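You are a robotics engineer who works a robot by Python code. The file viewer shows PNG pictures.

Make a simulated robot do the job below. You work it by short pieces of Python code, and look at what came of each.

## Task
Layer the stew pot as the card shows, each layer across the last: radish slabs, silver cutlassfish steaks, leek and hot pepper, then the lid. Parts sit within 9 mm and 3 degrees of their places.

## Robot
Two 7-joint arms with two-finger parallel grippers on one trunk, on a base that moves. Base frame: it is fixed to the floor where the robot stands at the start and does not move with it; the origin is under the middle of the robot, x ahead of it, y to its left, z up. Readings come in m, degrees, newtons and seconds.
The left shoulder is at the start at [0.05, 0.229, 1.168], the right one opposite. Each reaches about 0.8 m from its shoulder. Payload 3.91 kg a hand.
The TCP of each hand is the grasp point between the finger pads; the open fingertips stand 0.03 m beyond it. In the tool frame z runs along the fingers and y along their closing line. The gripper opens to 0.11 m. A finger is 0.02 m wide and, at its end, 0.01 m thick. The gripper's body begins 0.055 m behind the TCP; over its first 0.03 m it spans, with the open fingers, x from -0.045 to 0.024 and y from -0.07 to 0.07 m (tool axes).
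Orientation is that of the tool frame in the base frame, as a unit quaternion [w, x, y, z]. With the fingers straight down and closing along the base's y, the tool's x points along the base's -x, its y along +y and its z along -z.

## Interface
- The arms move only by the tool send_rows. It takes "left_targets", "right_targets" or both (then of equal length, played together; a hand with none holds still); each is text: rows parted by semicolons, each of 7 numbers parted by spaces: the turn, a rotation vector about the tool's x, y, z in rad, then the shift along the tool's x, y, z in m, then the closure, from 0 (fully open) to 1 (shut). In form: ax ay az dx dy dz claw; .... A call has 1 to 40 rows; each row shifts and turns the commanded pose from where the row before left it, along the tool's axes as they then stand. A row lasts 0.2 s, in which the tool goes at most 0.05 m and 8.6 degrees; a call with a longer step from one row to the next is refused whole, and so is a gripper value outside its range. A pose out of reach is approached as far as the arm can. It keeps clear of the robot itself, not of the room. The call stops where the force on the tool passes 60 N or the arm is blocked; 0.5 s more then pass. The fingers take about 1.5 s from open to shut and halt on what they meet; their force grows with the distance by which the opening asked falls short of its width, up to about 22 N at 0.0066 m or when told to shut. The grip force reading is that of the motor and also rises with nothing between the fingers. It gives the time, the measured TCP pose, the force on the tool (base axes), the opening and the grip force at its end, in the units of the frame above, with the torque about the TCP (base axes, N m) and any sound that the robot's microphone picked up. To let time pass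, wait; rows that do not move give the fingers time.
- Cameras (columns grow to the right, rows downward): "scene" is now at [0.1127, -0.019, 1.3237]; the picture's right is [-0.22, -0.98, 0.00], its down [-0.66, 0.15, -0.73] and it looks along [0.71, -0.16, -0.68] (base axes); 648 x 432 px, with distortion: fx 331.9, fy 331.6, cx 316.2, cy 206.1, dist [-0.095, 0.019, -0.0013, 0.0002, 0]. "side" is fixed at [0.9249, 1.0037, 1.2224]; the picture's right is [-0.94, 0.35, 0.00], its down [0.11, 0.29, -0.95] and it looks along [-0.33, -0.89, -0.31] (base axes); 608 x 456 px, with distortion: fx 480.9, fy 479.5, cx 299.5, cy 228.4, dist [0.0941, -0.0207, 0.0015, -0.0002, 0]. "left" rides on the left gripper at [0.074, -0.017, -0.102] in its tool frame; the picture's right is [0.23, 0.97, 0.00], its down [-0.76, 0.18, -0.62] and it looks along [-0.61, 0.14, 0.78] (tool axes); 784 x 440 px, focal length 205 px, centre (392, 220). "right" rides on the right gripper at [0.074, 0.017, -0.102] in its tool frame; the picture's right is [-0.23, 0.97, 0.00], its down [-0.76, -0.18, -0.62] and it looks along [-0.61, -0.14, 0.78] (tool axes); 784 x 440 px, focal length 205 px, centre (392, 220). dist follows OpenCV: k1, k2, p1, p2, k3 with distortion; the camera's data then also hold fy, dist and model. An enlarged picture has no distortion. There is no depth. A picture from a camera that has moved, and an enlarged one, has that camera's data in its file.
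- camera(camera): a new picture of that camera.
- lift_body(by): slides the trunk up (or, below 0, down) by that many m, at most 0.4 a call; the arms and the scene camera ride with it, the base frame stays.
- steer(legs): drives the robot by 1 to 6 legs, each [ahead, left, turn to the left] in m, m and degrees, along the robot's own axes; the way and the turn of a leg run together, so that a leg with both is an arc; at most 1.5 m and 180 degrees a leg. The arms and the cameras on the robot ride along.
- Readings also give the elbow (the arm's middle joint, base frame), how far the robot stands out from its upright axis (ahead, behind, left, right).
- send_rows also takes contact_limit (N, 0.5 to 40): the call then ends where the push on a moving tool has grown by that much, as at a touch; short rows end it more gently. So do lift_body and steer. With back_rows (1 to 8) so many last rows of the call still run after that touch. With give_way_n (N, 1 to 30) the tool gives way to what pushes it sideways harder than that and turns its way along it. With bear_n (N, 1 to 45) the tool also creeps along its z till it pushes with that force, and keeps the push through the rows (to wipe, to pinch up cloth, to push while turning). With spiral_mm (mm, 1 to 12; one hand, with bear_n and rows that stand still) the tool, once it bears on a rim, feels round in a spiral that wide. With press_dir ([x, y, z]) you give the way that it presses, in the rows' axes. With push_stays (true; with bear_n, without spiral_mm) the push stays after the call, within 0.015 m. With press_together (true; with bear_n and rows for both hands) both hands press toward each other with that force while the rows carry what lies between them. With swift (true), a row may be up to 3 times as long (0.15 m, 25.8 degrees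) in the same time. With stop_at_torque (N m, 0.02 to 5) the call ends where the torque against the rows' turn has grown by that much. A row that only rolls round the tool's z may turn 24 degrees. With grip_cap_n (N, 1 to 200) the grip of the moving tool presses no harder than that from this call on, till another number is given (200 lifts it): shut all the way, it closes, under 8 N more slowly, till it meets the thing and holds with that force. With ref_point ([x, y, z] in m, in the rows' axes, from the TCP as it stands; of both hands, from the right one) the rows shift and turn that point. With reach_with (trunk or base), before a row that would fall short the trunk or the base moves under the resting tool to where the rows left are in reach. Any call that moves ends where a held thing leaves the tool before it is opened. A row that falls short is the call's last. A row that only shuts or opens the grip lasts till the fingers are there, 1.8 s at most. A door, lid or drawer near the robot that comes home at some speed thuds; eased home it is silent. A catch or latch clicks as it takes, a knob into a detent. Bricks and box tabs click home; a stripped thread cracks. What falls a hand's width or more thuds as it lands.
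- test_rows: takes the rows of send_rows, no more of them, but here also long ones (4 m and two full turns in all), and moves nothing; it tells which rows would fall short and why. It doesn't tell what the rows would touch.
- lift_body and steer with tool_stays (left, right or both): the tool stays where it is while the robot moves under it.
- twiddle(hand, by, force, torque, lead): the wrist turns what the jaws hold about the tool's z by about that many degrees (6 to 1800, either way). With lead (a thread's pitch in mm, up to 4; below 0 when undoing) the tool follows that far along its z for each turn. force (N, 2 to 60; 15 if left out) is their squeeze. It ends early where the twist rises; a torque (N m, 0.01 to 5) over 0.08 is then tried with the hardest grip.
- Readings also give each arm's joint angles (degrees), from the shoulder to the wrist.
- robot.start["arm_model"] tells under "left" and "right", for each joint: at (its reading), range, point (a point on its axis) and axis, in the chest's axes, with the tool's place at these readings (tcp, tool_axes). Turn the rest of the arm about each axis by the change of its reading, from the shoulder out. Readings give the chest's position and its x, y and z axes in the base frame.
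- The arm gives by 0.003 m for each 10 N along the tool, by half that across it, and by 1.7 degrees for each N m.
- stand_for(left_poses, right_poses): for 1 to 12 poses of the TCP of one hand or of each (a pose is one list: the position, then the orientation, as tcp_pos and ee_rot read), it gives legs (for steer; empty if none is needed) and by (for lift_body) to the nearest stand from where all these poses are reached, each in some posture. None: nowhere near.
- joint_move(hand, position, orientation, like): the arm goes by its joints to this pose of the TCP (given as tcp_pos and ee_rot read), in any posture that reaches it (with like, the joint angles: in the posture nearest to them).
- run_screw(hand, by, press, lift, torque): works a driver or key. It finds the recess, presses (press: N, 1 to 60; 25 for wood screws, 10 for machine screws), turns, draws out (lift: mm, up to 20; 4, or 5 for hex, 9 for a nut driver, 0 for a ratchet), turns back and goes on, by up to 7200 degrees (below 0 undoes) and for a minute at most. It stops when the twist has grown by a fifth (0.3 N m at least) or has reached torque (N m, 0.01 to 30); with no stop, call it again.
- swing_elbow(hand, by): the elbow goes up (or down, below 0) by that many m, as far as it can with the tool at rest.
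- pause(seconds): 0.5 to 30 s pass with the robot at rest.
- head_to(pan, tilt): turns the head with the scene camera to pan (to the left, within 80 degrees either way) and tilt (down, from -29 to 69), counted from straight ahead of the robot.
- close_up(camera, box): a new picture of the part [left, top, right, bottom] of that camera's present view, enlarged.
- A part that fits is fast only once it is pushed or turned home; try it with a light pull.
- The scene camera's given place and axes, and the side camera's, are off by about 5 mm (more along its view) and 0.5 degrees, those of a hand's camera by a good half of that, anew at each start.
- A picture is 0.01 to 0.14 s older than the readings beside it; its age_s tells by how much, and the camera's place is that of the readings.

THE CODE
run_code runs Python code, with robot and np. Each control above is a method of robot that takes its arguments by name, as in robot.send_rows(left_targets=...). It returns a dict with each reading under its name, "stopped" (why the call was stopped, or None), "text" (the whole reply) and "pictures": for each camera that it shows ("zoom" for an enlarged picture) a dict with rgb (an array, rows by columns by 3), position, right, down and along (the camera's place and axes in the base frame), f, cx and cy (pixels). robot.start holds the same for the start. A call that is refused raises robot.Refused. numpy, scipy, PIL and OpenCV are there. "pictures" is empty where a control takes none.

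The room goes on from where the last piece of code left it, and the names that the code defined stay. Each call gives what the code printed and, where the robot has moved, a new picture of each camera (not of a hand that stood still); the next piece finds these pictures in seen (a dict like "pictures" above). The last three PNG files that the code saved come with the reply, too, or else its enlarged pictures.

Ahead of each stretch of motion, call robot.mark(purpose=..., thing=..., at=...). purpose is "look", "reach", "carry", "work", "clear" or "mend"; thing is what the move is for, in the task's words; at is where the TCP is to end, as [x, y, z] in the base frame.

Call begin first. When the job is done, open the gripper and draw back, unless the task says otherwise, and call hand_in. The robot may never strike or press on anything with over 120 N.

Request:
begin()

```text
The code runs in /workdir/runs/start0.
t: 0.0
left_tcp_pos: [0.4142, 0.5177, 1.084]
left_ee_rot: [0.0, 0.001, 1.0, 0.0]
left_contact_force: [0.0, 0.6, 0.4]
left_torque: [0.0, 0.05, -0.02]
left_finger_gap: 0.1104
left_grasp_force: 0.1
left_joint angles: [103.2, -4.3, 86.1, 85.0, 77.3, 95.9, 98.1]
left_elbow: [0.3503, 0.2223, 1.2388]
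right_tcp_pos: [0.3198, -0.1477, 1.1941]
right_ee_rot: [0.0, 0.0, 1.0, 0.0]
right_contact_force: [0.5, -0.2, 0.7]
right_torque: [-0.03, 0.01, -0.02]
right_finger_gap: 0.11
right_grasp_force: 0.1
right_joint angles: [111.9, 41.6, -70.4, 116.5, -58.1, 111.2, -96.0]
right_elbow: [0.2739, -0.4201, 1.2649]
trunk travel left (down, up): [-0.388, 0.115]
robot x, y, heading: [-0.0004, 0.0009, -0.0]
stands out: [0.459, 0.295, 0.588, 0.487]
chest position: [-0.0004, 0.0001, 1.1677]
chest axes: [[1.0, 0.0, 0.0], [0.0, 1.0, 0.0], [0.0, 0.0, 1.0]]
head pan, tilt: [-12.8, 42.9]
at 0 s; pictures: scene, right, left, side
```

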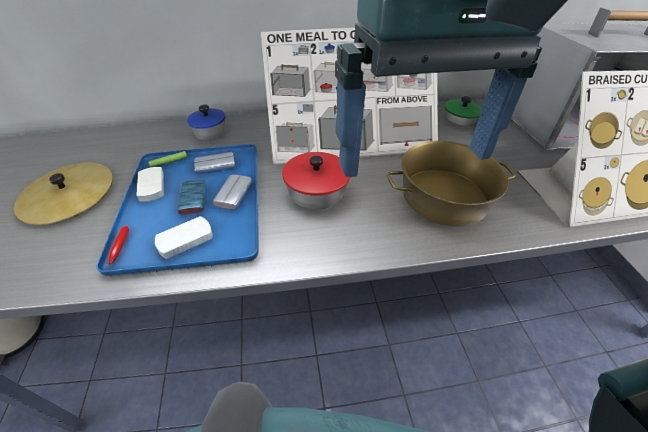

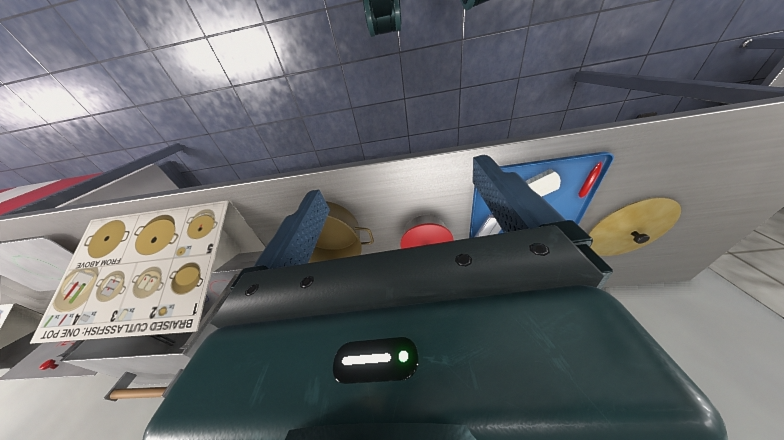

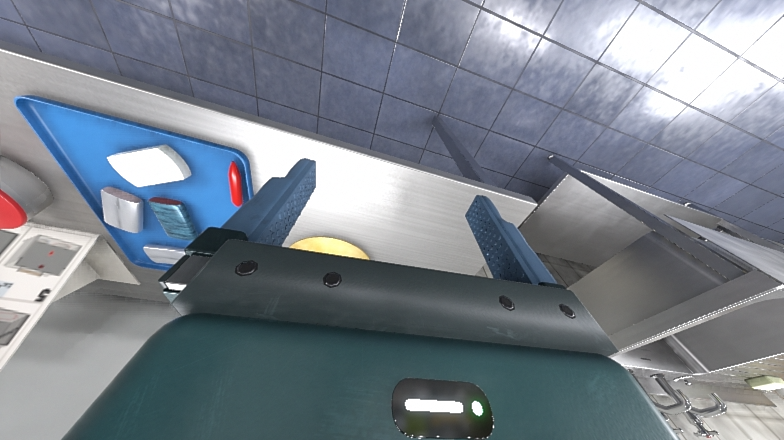

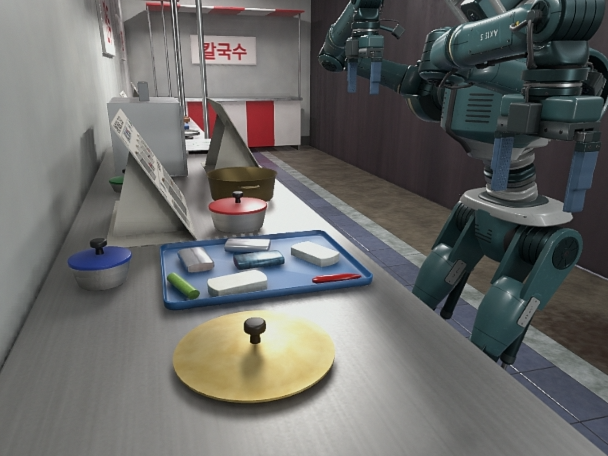

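```python
from PIL import Image
import cv2
print(robot.start.keys())
r=robot.close_up(camera="right", box=[20,190,240,350])
p=r['pictures']['zoom']; print({k:(v if k!='rgb' else v.shape) for k,v in p.items()})
Image.fromarray(p['rgb'][::-1,::-1]).save('card.png')
r=robot.close_up(camera="scene", box=[80,130,280,285])
Image.fromarray(r['pictures']['zoom']['rgb']).save('tray.png')
r=robot.close_up(camera="scene", box=[540,60,648,240])
Image.fromarray(r['pictures']['zoom']['rgb']).save('card2.png')
print(robot.start['arm_model'])
```

```text
dict_keys(['stopped', 'text', 't', 'left_tcp_pos', 'left_ee_rot', 'left_contact_force', 'left_torque', 'left_finger_gap', 'left_grasp_force', 'left_joint angles', 'left_elbow', 'right_tcp_pos', 'right_ee_rot', 'right_contact_force', 'right_torque', 'right_finger_gap', 'right_grasp_force', 'right_joint angles', 'right_elbow', 'trunk travel left (down, up)', 'robot x, y, heading', 'stands out', 'chest position', 'chest axes', 'head pan, tilt', 'pictures', 'arm_model'])
{'position': array([ 0.2473, -0.1317,  1.2955]), 'right': array([ 2.275e-01,  9.738e-01, -1.000e-04]), 'down': array([ 0.7609, -0.1777,  0.624 ]), 'along': array([ 0.6076, -0.142 , -0.7814]), 'f': 564.7, 'cx': 1078.0, 'cy': 82.5, 'age_s': 0.068, 'rgb': (440, 784, 3)}
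{'left': {'at': [103.2, -4.34, 86.12, 85.04, 77.27, 95.85, 98.14], 'range': [[-66.0, 170.0], [-23.0, 147.0], [-147.0, 147.0], [2.0, 144.0], [-164.0, 164.0], [-115.0, 115.0], [-172.0, 172.0]], 'point': [[0.05, 0.1646, 0.0], [0.05, 0.229, 0.0], [0.1403, 0.222, 0.0212], [0.3521, 0.2254, 0.0722], [0.385, 0.3167, 0.0865], [0.4139, 0.5176, 0.1074], [0.4139, 0.5176, 0.0524]], 'axis': [[0.0, -1.0, 0.0], [-0.2284, 0.0, 0.9736], [-0.9708, 0.0757, -0.2277], [-0.2328, -0.0674, 0.9702], [-0.1419, -0.9846, -0.1025], [-0.9898, 0.1427, -0.0004], [-0.0005, -0.0004, 1.0]], 'slides': [False, False, False, False, False, False, False], 'tcp': [0.414, 0.5177, -0.0826], 'tool_axes': [[-1.0, 0.001, -0.0005], [0.001, 1.0, 0.0004], [0.0005, 0.0004, -1.0]]}, 'right': {'at': [111.93, 41.56, -70.4, 116.53, -58.07, 111.25, -95.97], 'range': [[-66.0, 170.0], [-23.0, 147.0], [-147.0, 147.0], [2.0, 144.0], [-164.0, 164.0], [-115.0, 115.0], [-172.0, 172.0]], 'point': [[0.05, -0.1646, 0.0], [0.05, -0.229, 0.0], [0.1146, -0.2907, 0.026], [0.2743, -0.4206, 0.0975], [0.3, -0.3372, 0.1422], [0.3197, -0.1481, 0.2161], [0.3198, -0.1481, 0.1611]], 'axis': [[0.0, -1.0, 0.0], [0.3734, 0.0, -0.9277], [0.6941, -0.6634, 0.2794], [-0.5583, -0.251, 0.7908], [0.0967, 0.927, 0.3625], [-0.9946, 0.1039, -0.0004], [0.0004, 0.0001, -1.0]], 'slides': [False, False, False, False, False, False, False], 'tcp': [0.3198, -0.148, 0.0261], 'tool_axes': [[-1.0, -0.0001, -0.0004], [-0.0001, 1.0, 0.0001], [0.0004, 0.0001, -1.0]]}}
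at 0 s; pictures: card.png, tray.png, card2.png
```

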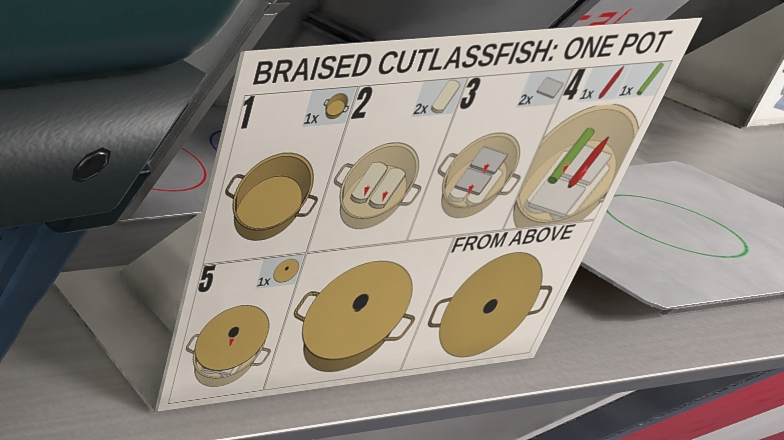

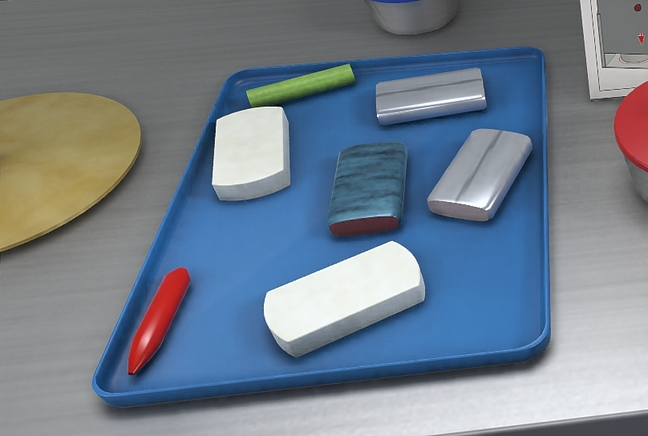

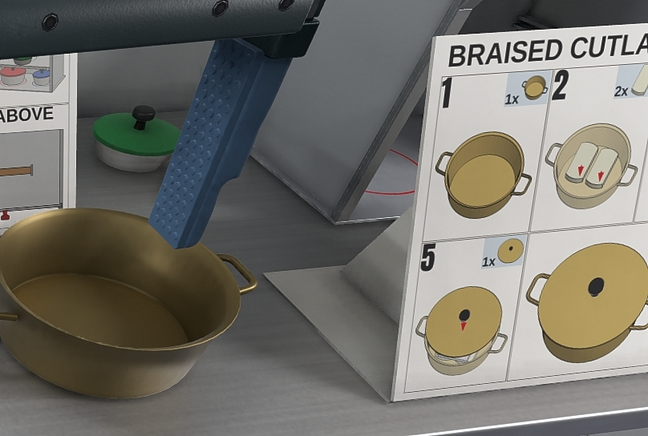

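```python
def zoom(cam, box):
    r=robot.close_up(camera=cam, box=[float(b) for b in box])
    return r['pictures']['zoom']
def ray(p,u,v):
    if 'dist' in p and p.get('dist') is not None:
        K=np.array([[p['f'],0,p['cx']],[0,p.get('fy',p['f']),p['cy']],[0,0,1]])
        x,y=cv2.undistortPoints(np.array([[[u,v]]],float),K,np.array(p['dist'],float))[0,0]
    else:
        x=(u-p['cx'])/p['f']; y=(v-p['cy'])/p.get('fy',p['f'])
    d=np.array(p['along'])+x*np.array(p['right'])+y*np.array(p['down'])
    return np.array(p['position']), d/np.linalg.norm(d)
def proj(p,X):
    X=np.atleast_2d(X)-np.array(p['position'])
    c=np.stack([X@np.array(p['right']),X@np.array(p['down']),X@np.array(p['along'])],1)
    if 'dist' in p and p.get('dist') is not None:
        K=np.array([[p['f'],0,p['cx']],[0,p.get('fy',p['f']),p['cy']],[0,0,1]])
        return cv2.projectPoints(c,np.zeros(3),np.zeros(3),K,np.array(p['dist'],float))[0][:,0]
    return np.stack([p['cx']+p['f']*c[:,0]/c[:,2],p['cy']+p.get('fy',p['f'])*c[:,1]/c[:,2]],1)
def onz(p,u,v,z):
    o,d=ray(p,u,v); return o+d*(z-o[2])/d[2]
def tri(*obs):
    A=np.zeros((3,3));b=np.zeros(3)
    for p,u,v in obs:
        o,d=ray(p,u,v); M=np.eye(3)-np.outer(d,d); A+=M; b+=M@o
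    X=np.linalg.solve(A,b)
    return X,[float(np.linalg.norm(np.cross(X-ray(p,u,v)[0],ray(p,u,v)[1]))) for p,u,v in obs]
pc=zoom("right",[20,190,240,350])
# corners in the flipped picture
cs=np.array([[243,51],[703,17],[533,357],[157,410]],float)
cs=np.array([783,439])-cs
dirs=[ray(pc,*c)[1] for c in cs]
W,H=1800,1400
acc=np.zeros((H,W,3));wt=np.zeros((H,W,1))
for x0 in [20,110]:
  for y0 in [195,235,275]:
    p=zoom("right",[x0,y0,x0+130,y0+73])
    uv=proj(p,np.array(p['position'])+np.array(dirs))
    Hm=cv2.getPerspectiveTransform(uv.astype(np.float32),np.float32([[0,0],[W,0],[W,H],[0,H]]))
    im=cv2.warpPerspective(p['rgb'],Hm,(W,H),flags=cv2.INTER_CUBIC)
    m=np.zeros(p['rgb'].shape[:2],np.float32);m[4:-4,4:-4]=1
    m=cv2.warpPerspective(m,Hm,(W,H))[...,None]
    acc+=im*m;wt+=m
card=(acc/np.maximum(wt,1e-6)).clip(0,255).astype(np.uint8)
Image.fromarray(card).save('cardrect.png')
Image.fromarray(card[150:800,440:1360]).resize((1380,975),Image.LANCZOS).save('c23.png')
Image.fromarray(card[150:800,1320:1800]).resize((960,1300),Image.LANCZOS).save('c4.png')
```

```text
at 0 s; pictures: cardrect.png, c23.png, c4.png
```

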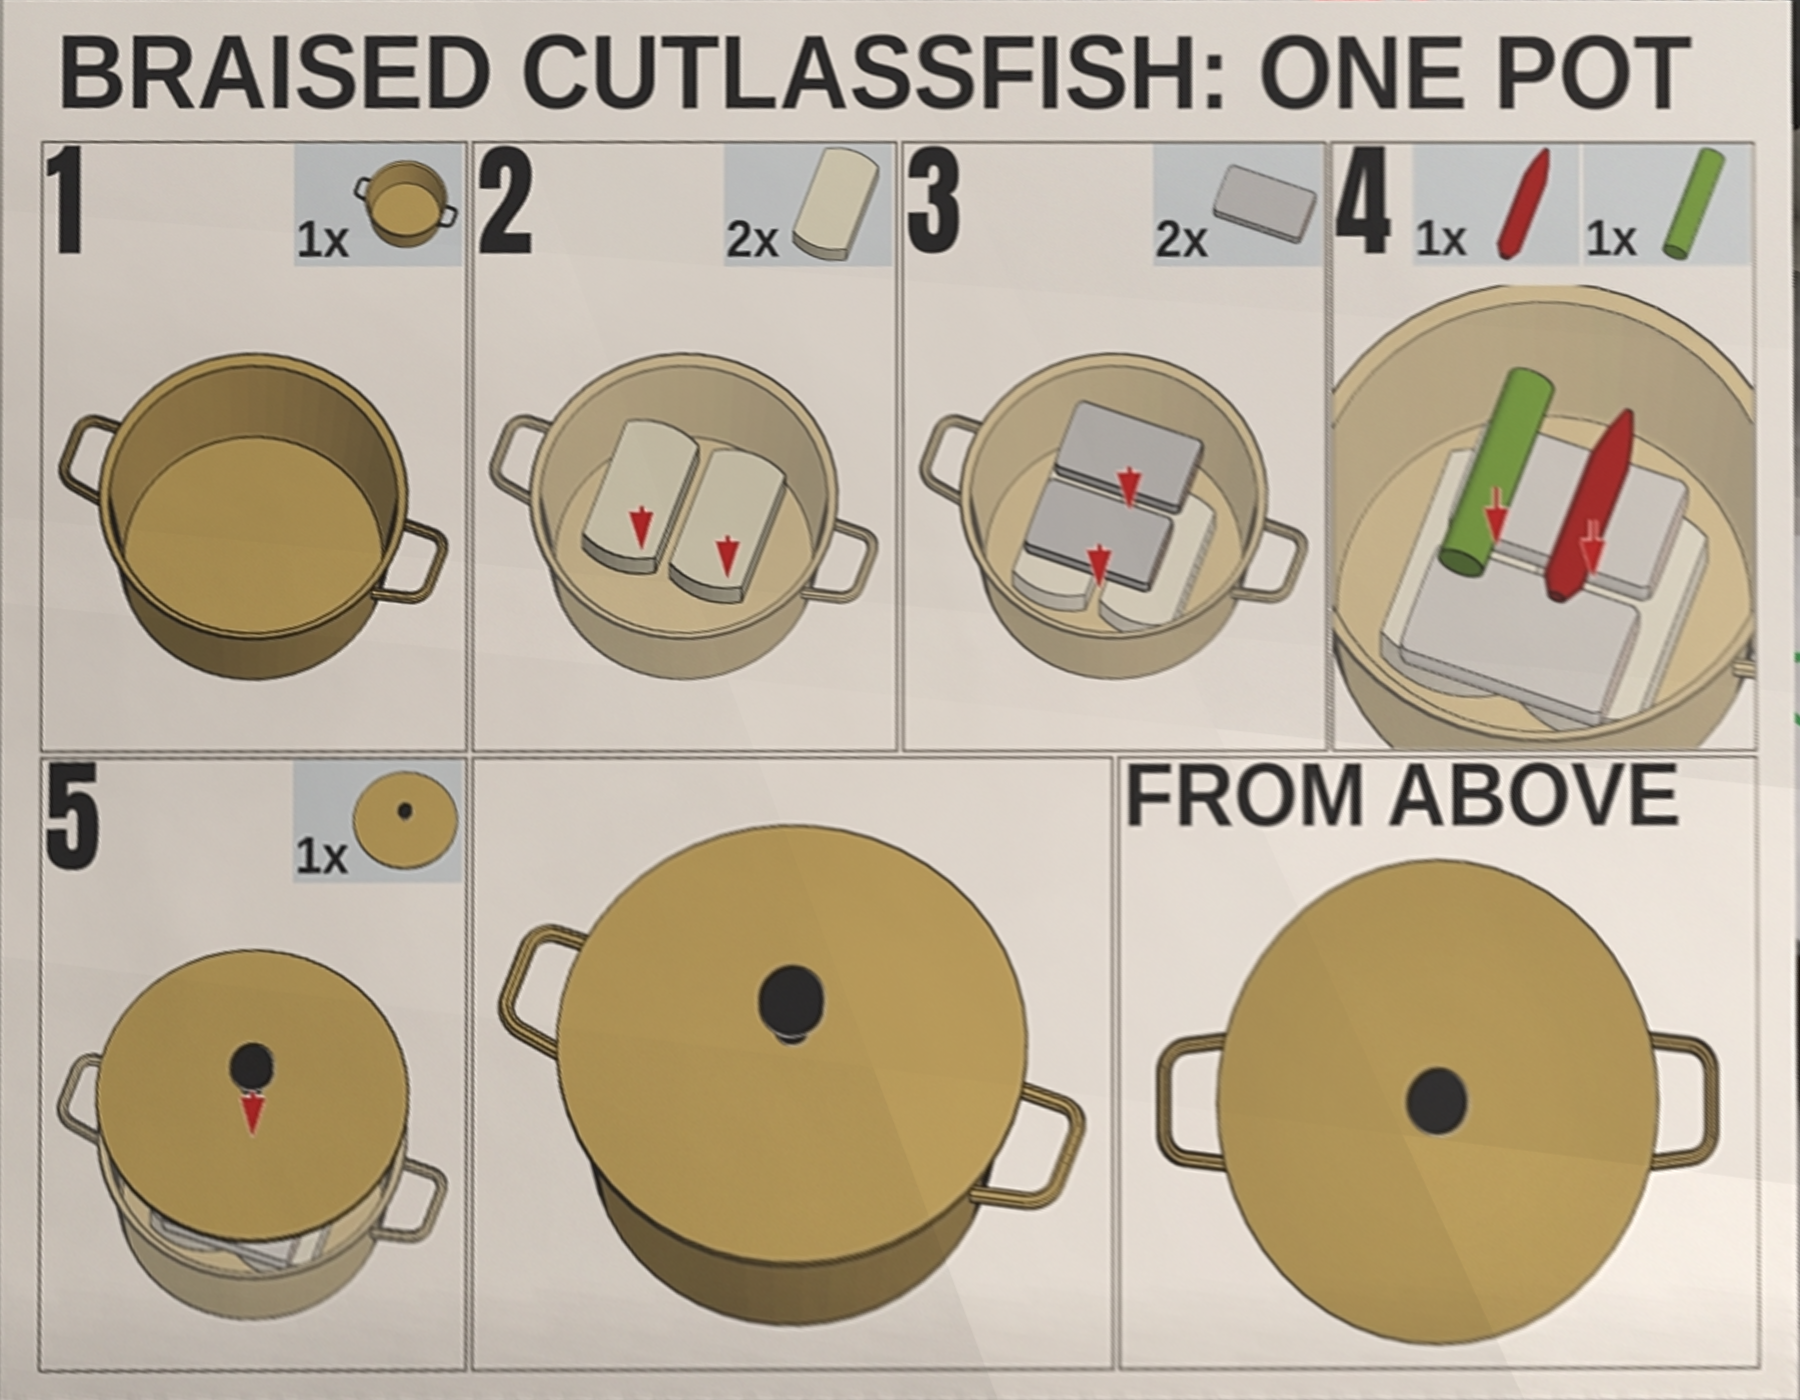

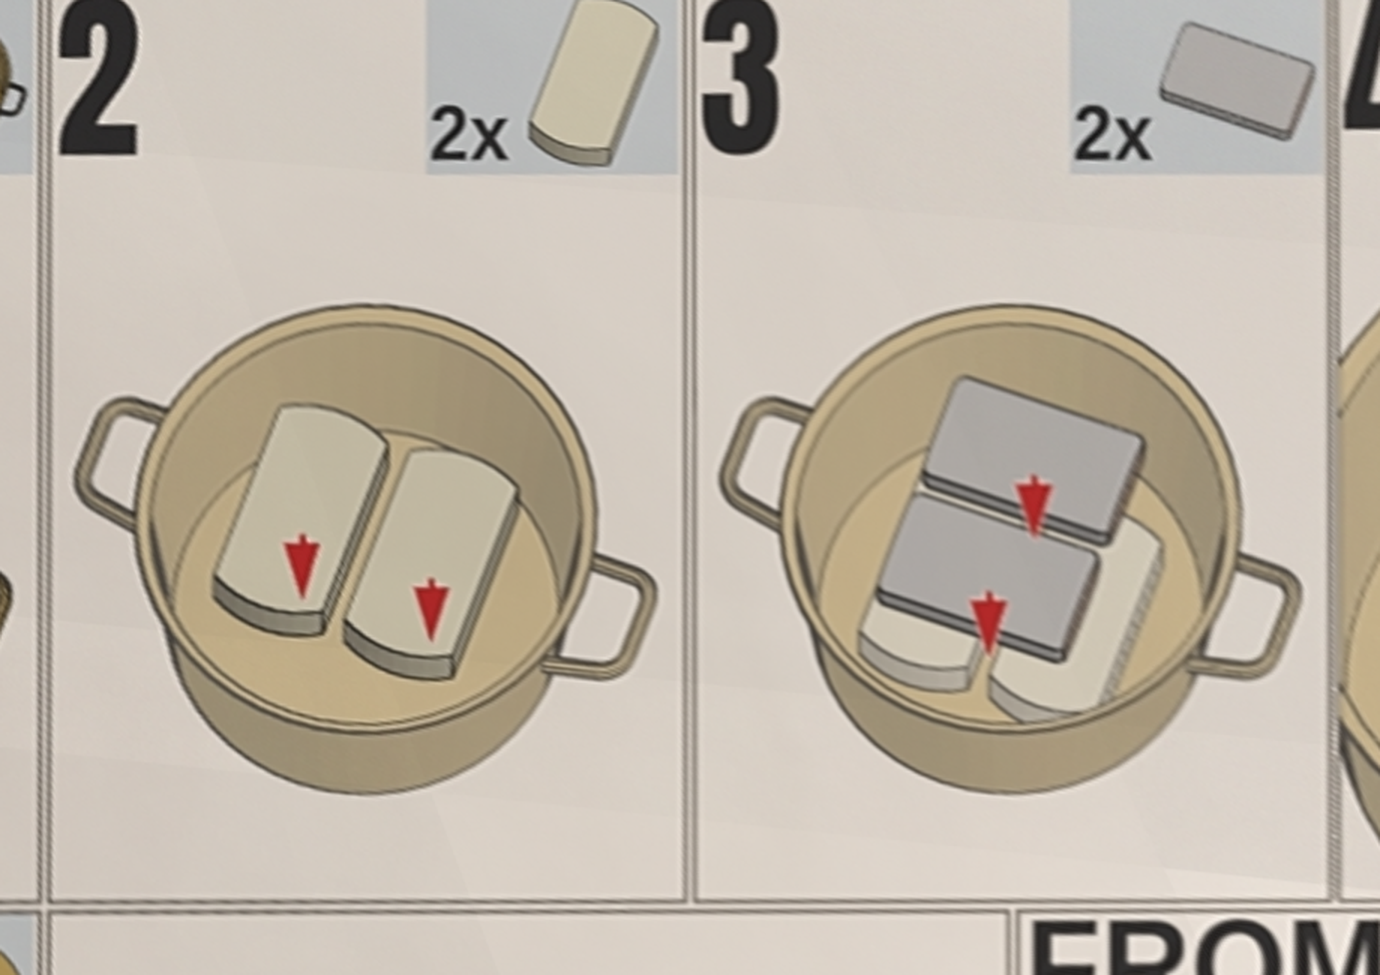

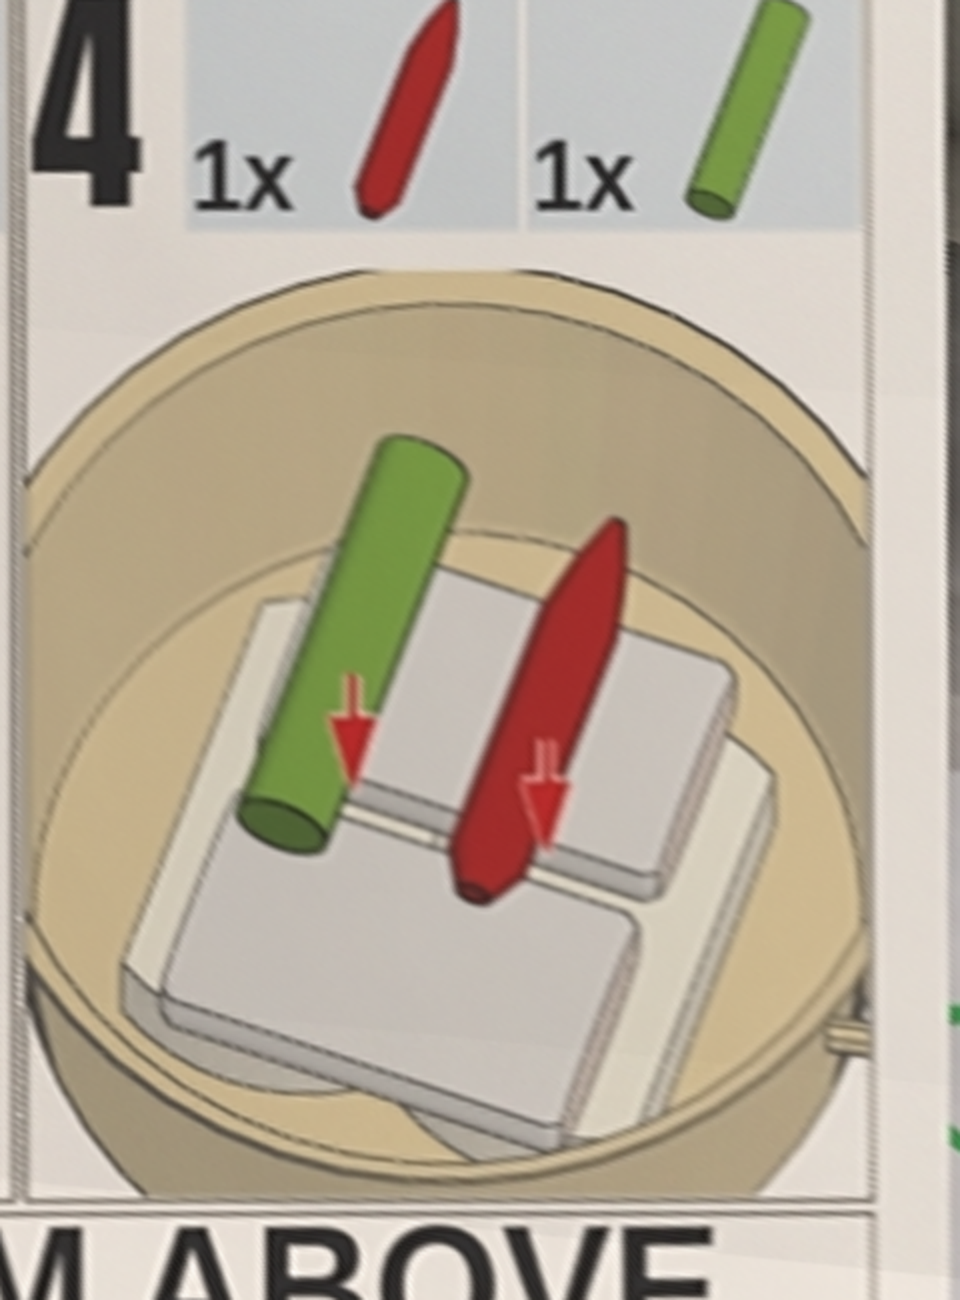

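```python
for k,v in robot.start['pictures'].items(): print(k,{a:(b if a!='rgb' else b.shape) for a,b in v.items()})
def save(p,name,s=2):
    im=Image.fromarray(p['rgb']); im.resize((im.width*s,im.height*s),Image.BICUBIC).save(name)
S_tray=zoom("scene",[70,135,286,279])
D_tray=zoom("side",[150,190,382,364])
L_tray=zoom("left",[0,90,320,270])
save(S_tray,'a.png');save(D_tray,'b.png');save(L_tray,'c.png')
```

```text
scene {'position': array([ 0.1127, -0.019 ,  1.3237]), 'right': array([-0.2216, -0.9751,  0.    ]), 'down': array([-0.6643,  0.151 , -0.7321]), 'along': array([ 0.7139, -0.1622, -0.6812]), 'f': 331.9, 'cx': 316.2, 'cy': 206.1, 'fy': 331.6, 'dist': array([-0.095 ,  0.019 , -0.0013,  0.0002,  0.    ]), 'model': 'radial', 'age_s': 0.099, 'rgb': (432, 648, 3)}
right {'position': array([ 0.2473, -0.1317,  1.2955]), 'right': array([ 2.275e-01,  9.738e-01, -1.000e-04]), 'down': array([ 0.7609, -0.1777,  0.624 ]), 'along': array([ 0.6076, -0.142 , -0.7814]), 'f': 205.4, 'cx': 392.0, 'cy': 220.0, 'age_s': 0.068, 'rgb': (440, 784, 3)}
left {'position': array([0.3408, 0.5009, 1.187 ]), 'right': array([-2.264e-01,  9.741e-01,  6.000e-04]), 'down': array([0.7608, 0.1764, 0.6245]), 'along': array([ 0.6082,  0.1418, -0.781 ]), 'f': 205.4, 'cx': 392.0, 'cy': 220.0, 'age_s': 0.095, 'rgb': (440, 784, 3)}
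side {'position': array([0.9249, 1.0037, 1.2224]), 'right': array([-0.937 ,  0.3492,  0.    ]), 'down': array([ 0.1083,  0.2905, -0.9507]), 'along': array([-0.332 , -0.8909, -0.31  ]), 'f': 480.9, 'cx': 299.5, 'cy': 228.4, 'fy': 479.5, 'dist': array([ 0.0941, -0.0207,  0.0015, -0.0002,  0.    ]), 'model': 'radial', 'age_s': 0.067, 'rgb': (456, 608, 3)}
at 0 s; pictures: a.png, b.png, c.png
```

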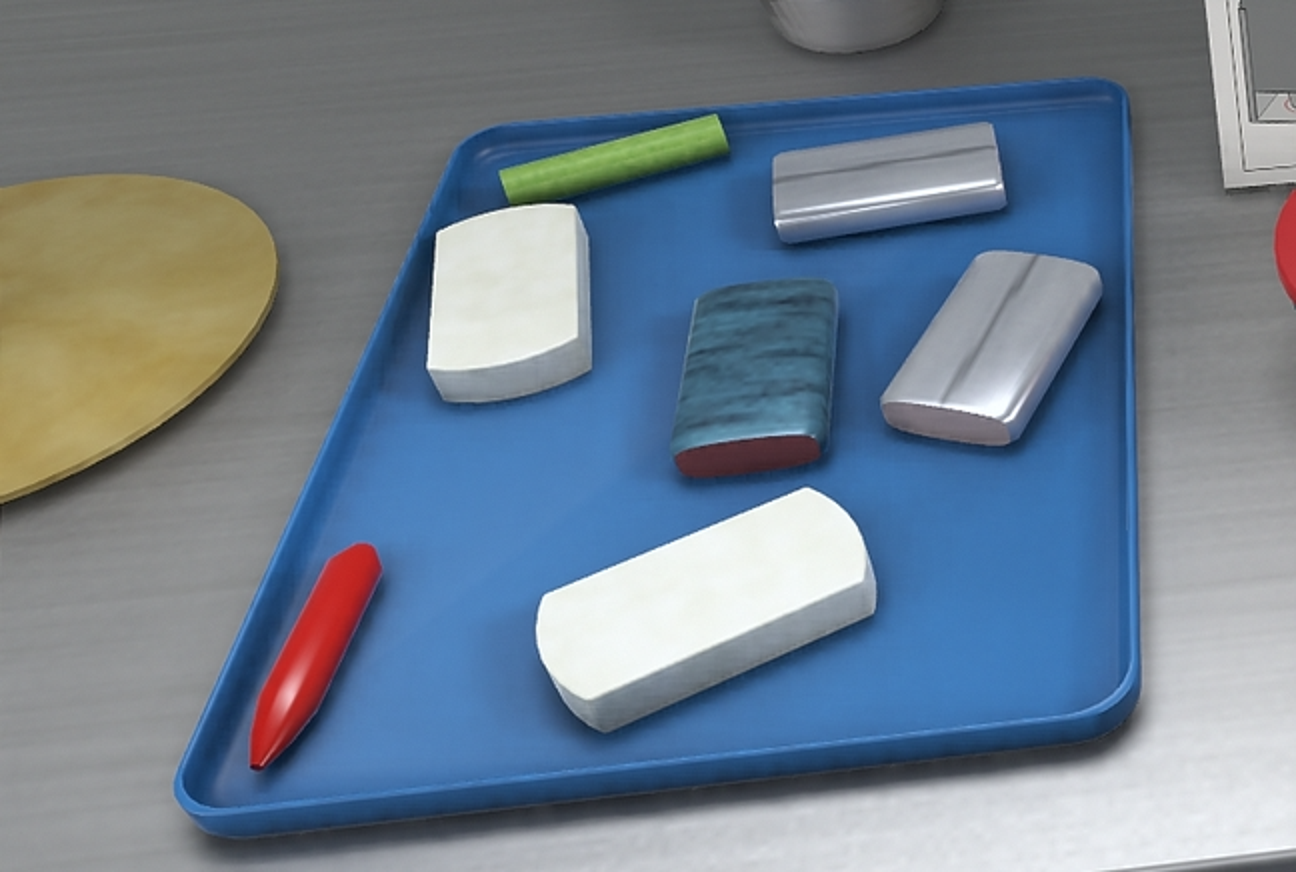

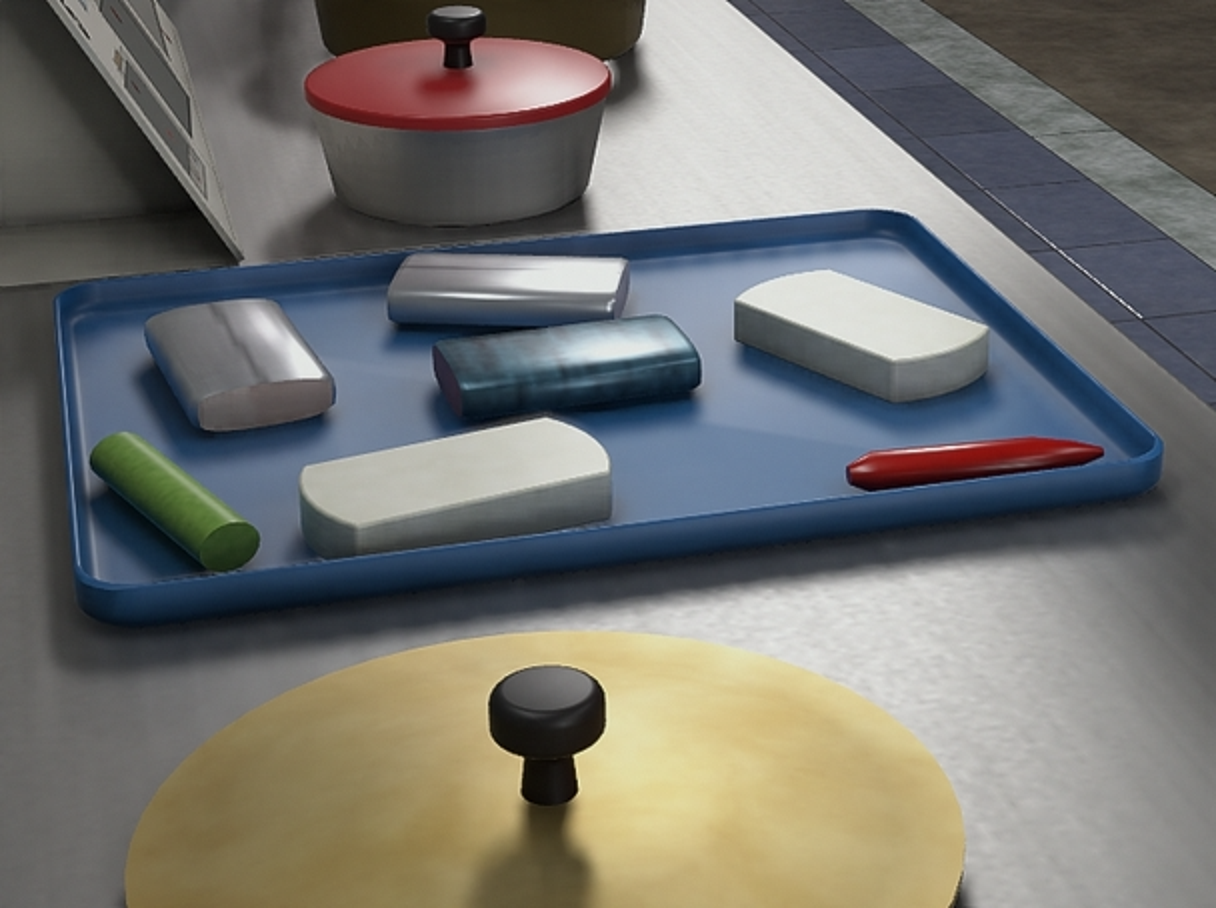

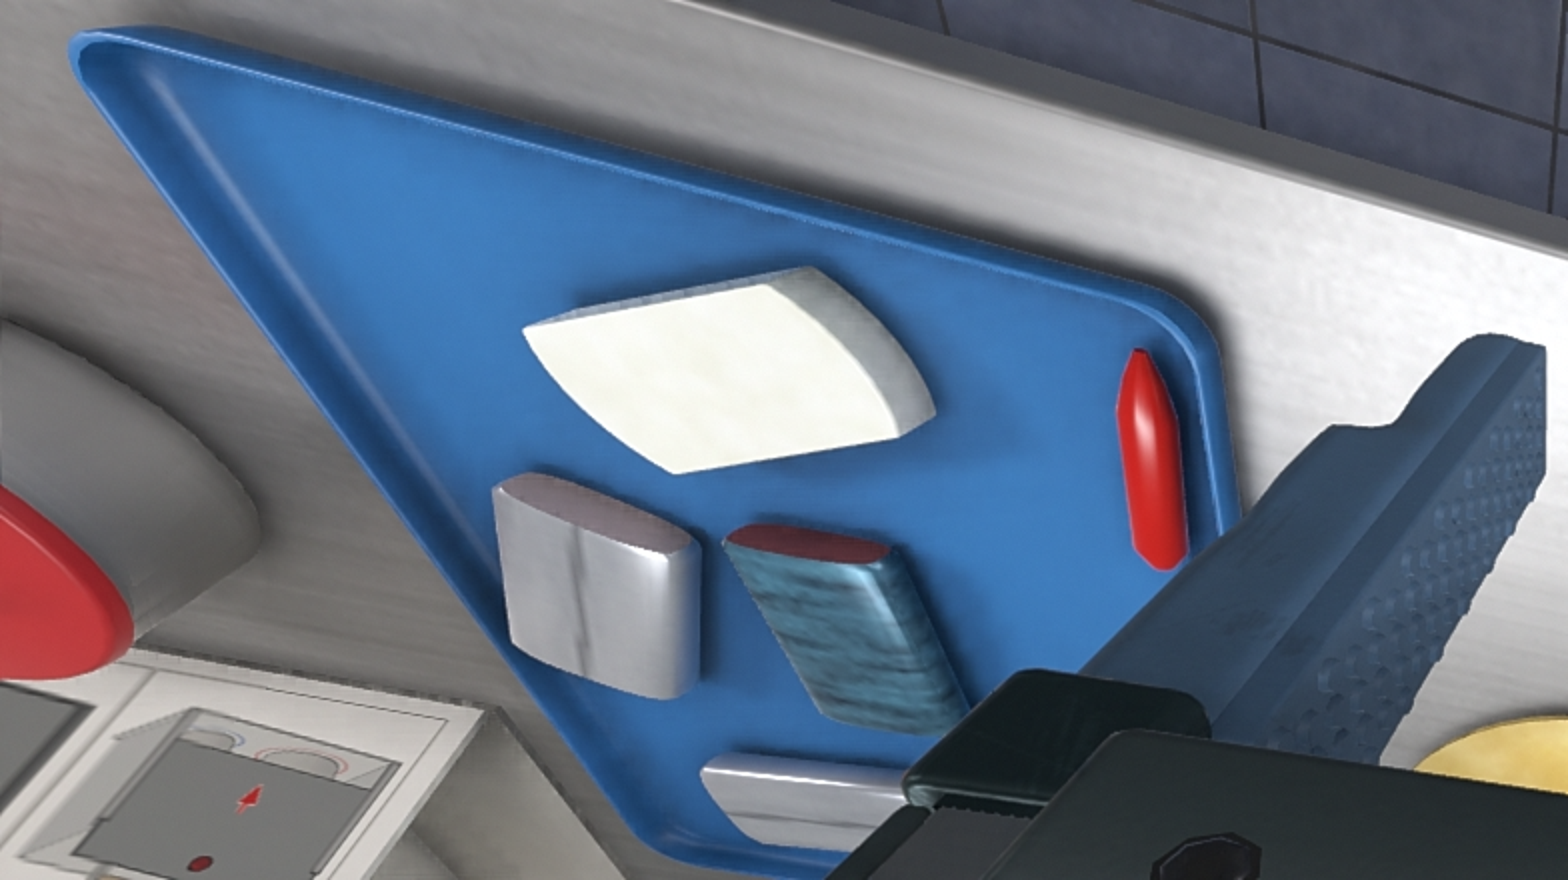

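```python
S_pot=zoom("scene",[375,128,531,232])
D_pot=zoom("side",[190,150,294,228])
R_pot=zoom("right",[280,190,410,263])
save(S_pot,'a.png');save(D_pot,'b.png');save(R_pot,'c.png')
```

```text
at 0 s; pictures: a.png, b.png, c.png
```

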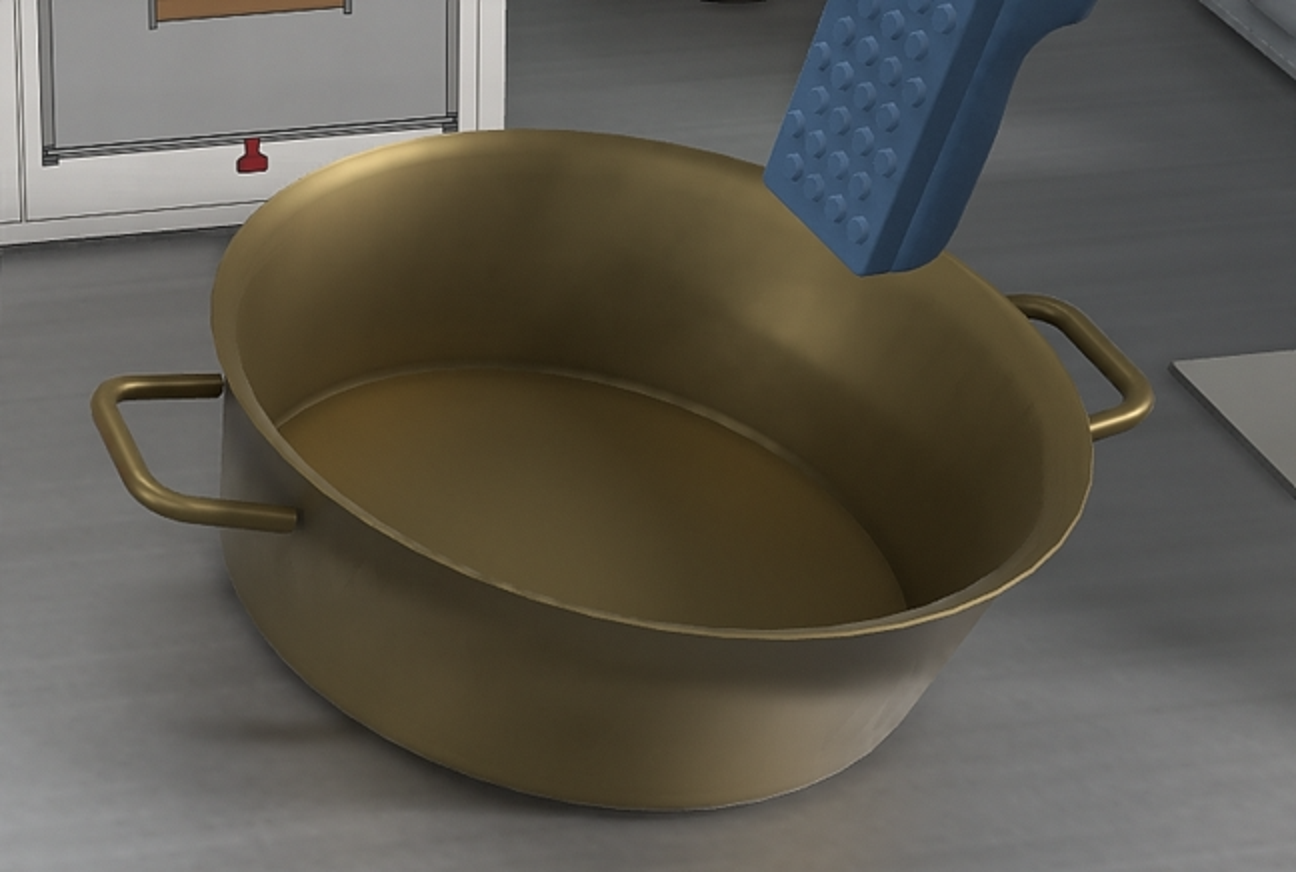

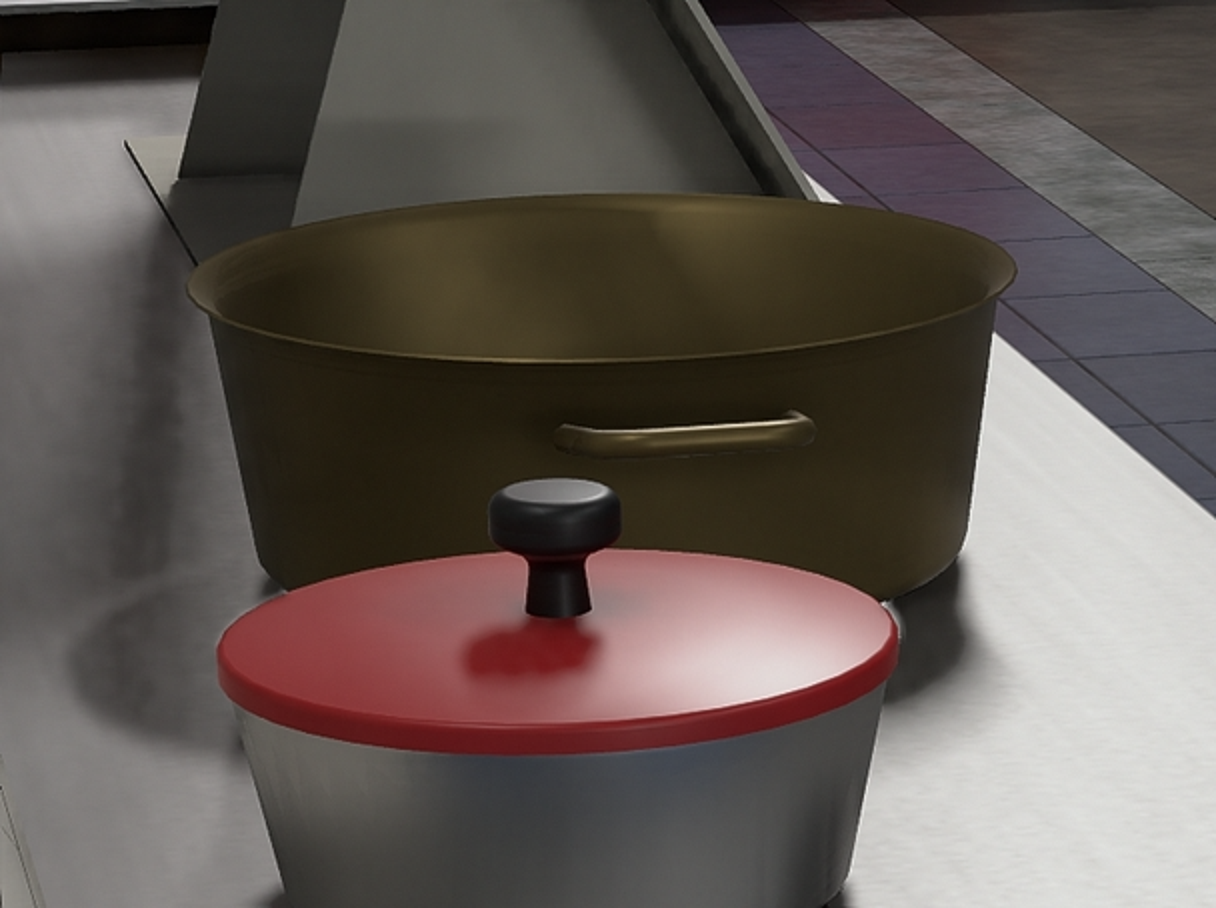

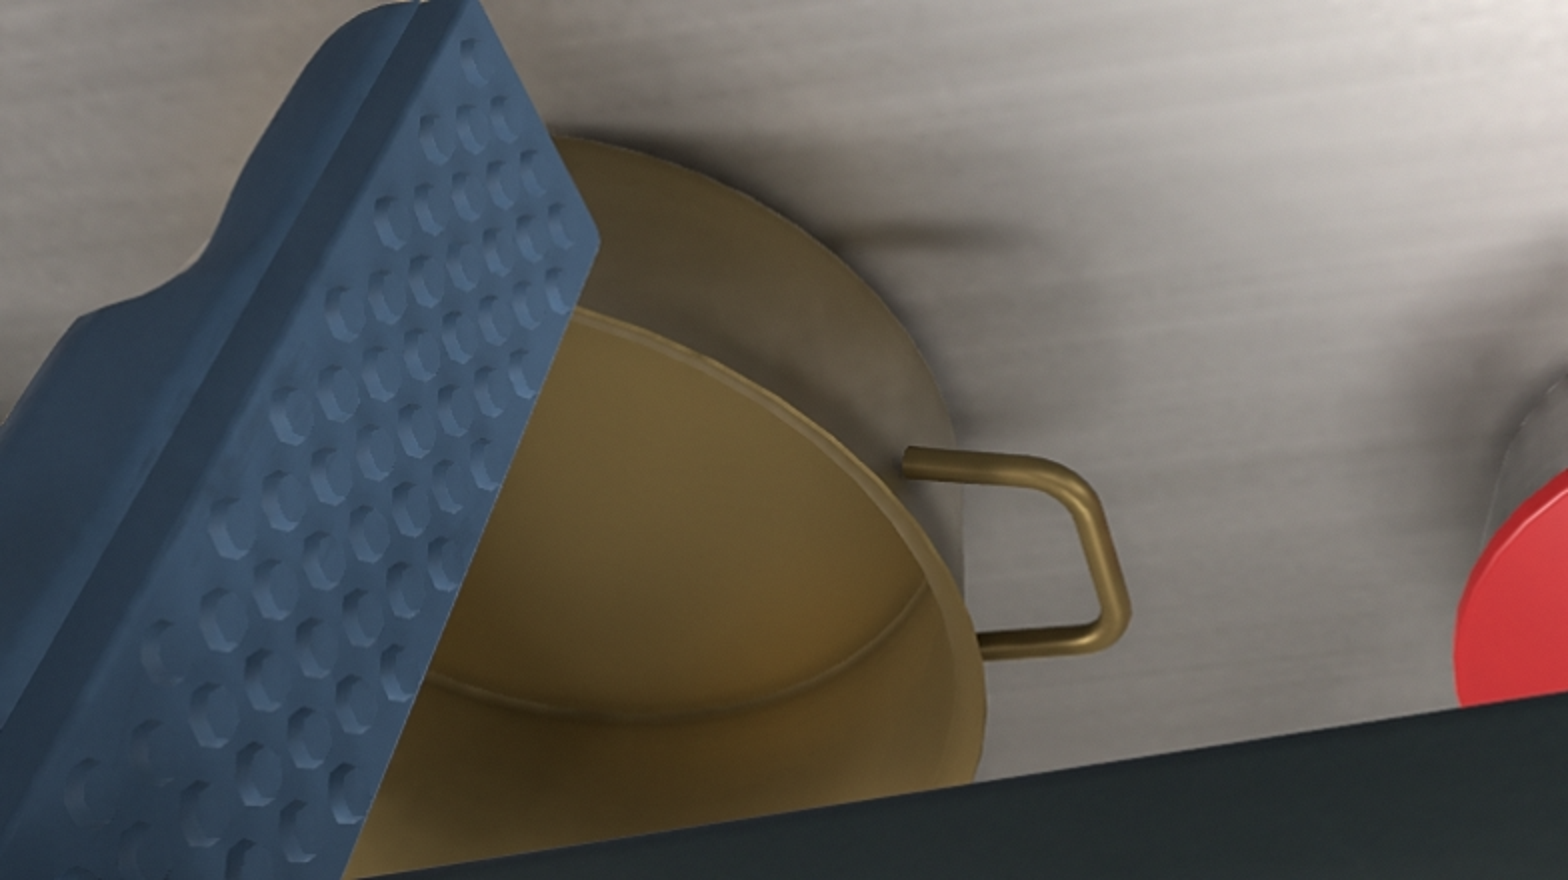

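```python
R_tray=zoom("right",[480,140,700,264])
S_lid=zoom("scene",[5,150,125,230])
D_lid=zoom("side",[165,290,345,425])
save(R_tray,'a.png');save(S_lid,'b.png');save(D_lid,'c.png')
```

```text
at 0 s; pictures: a.png, b.png, c.png
```

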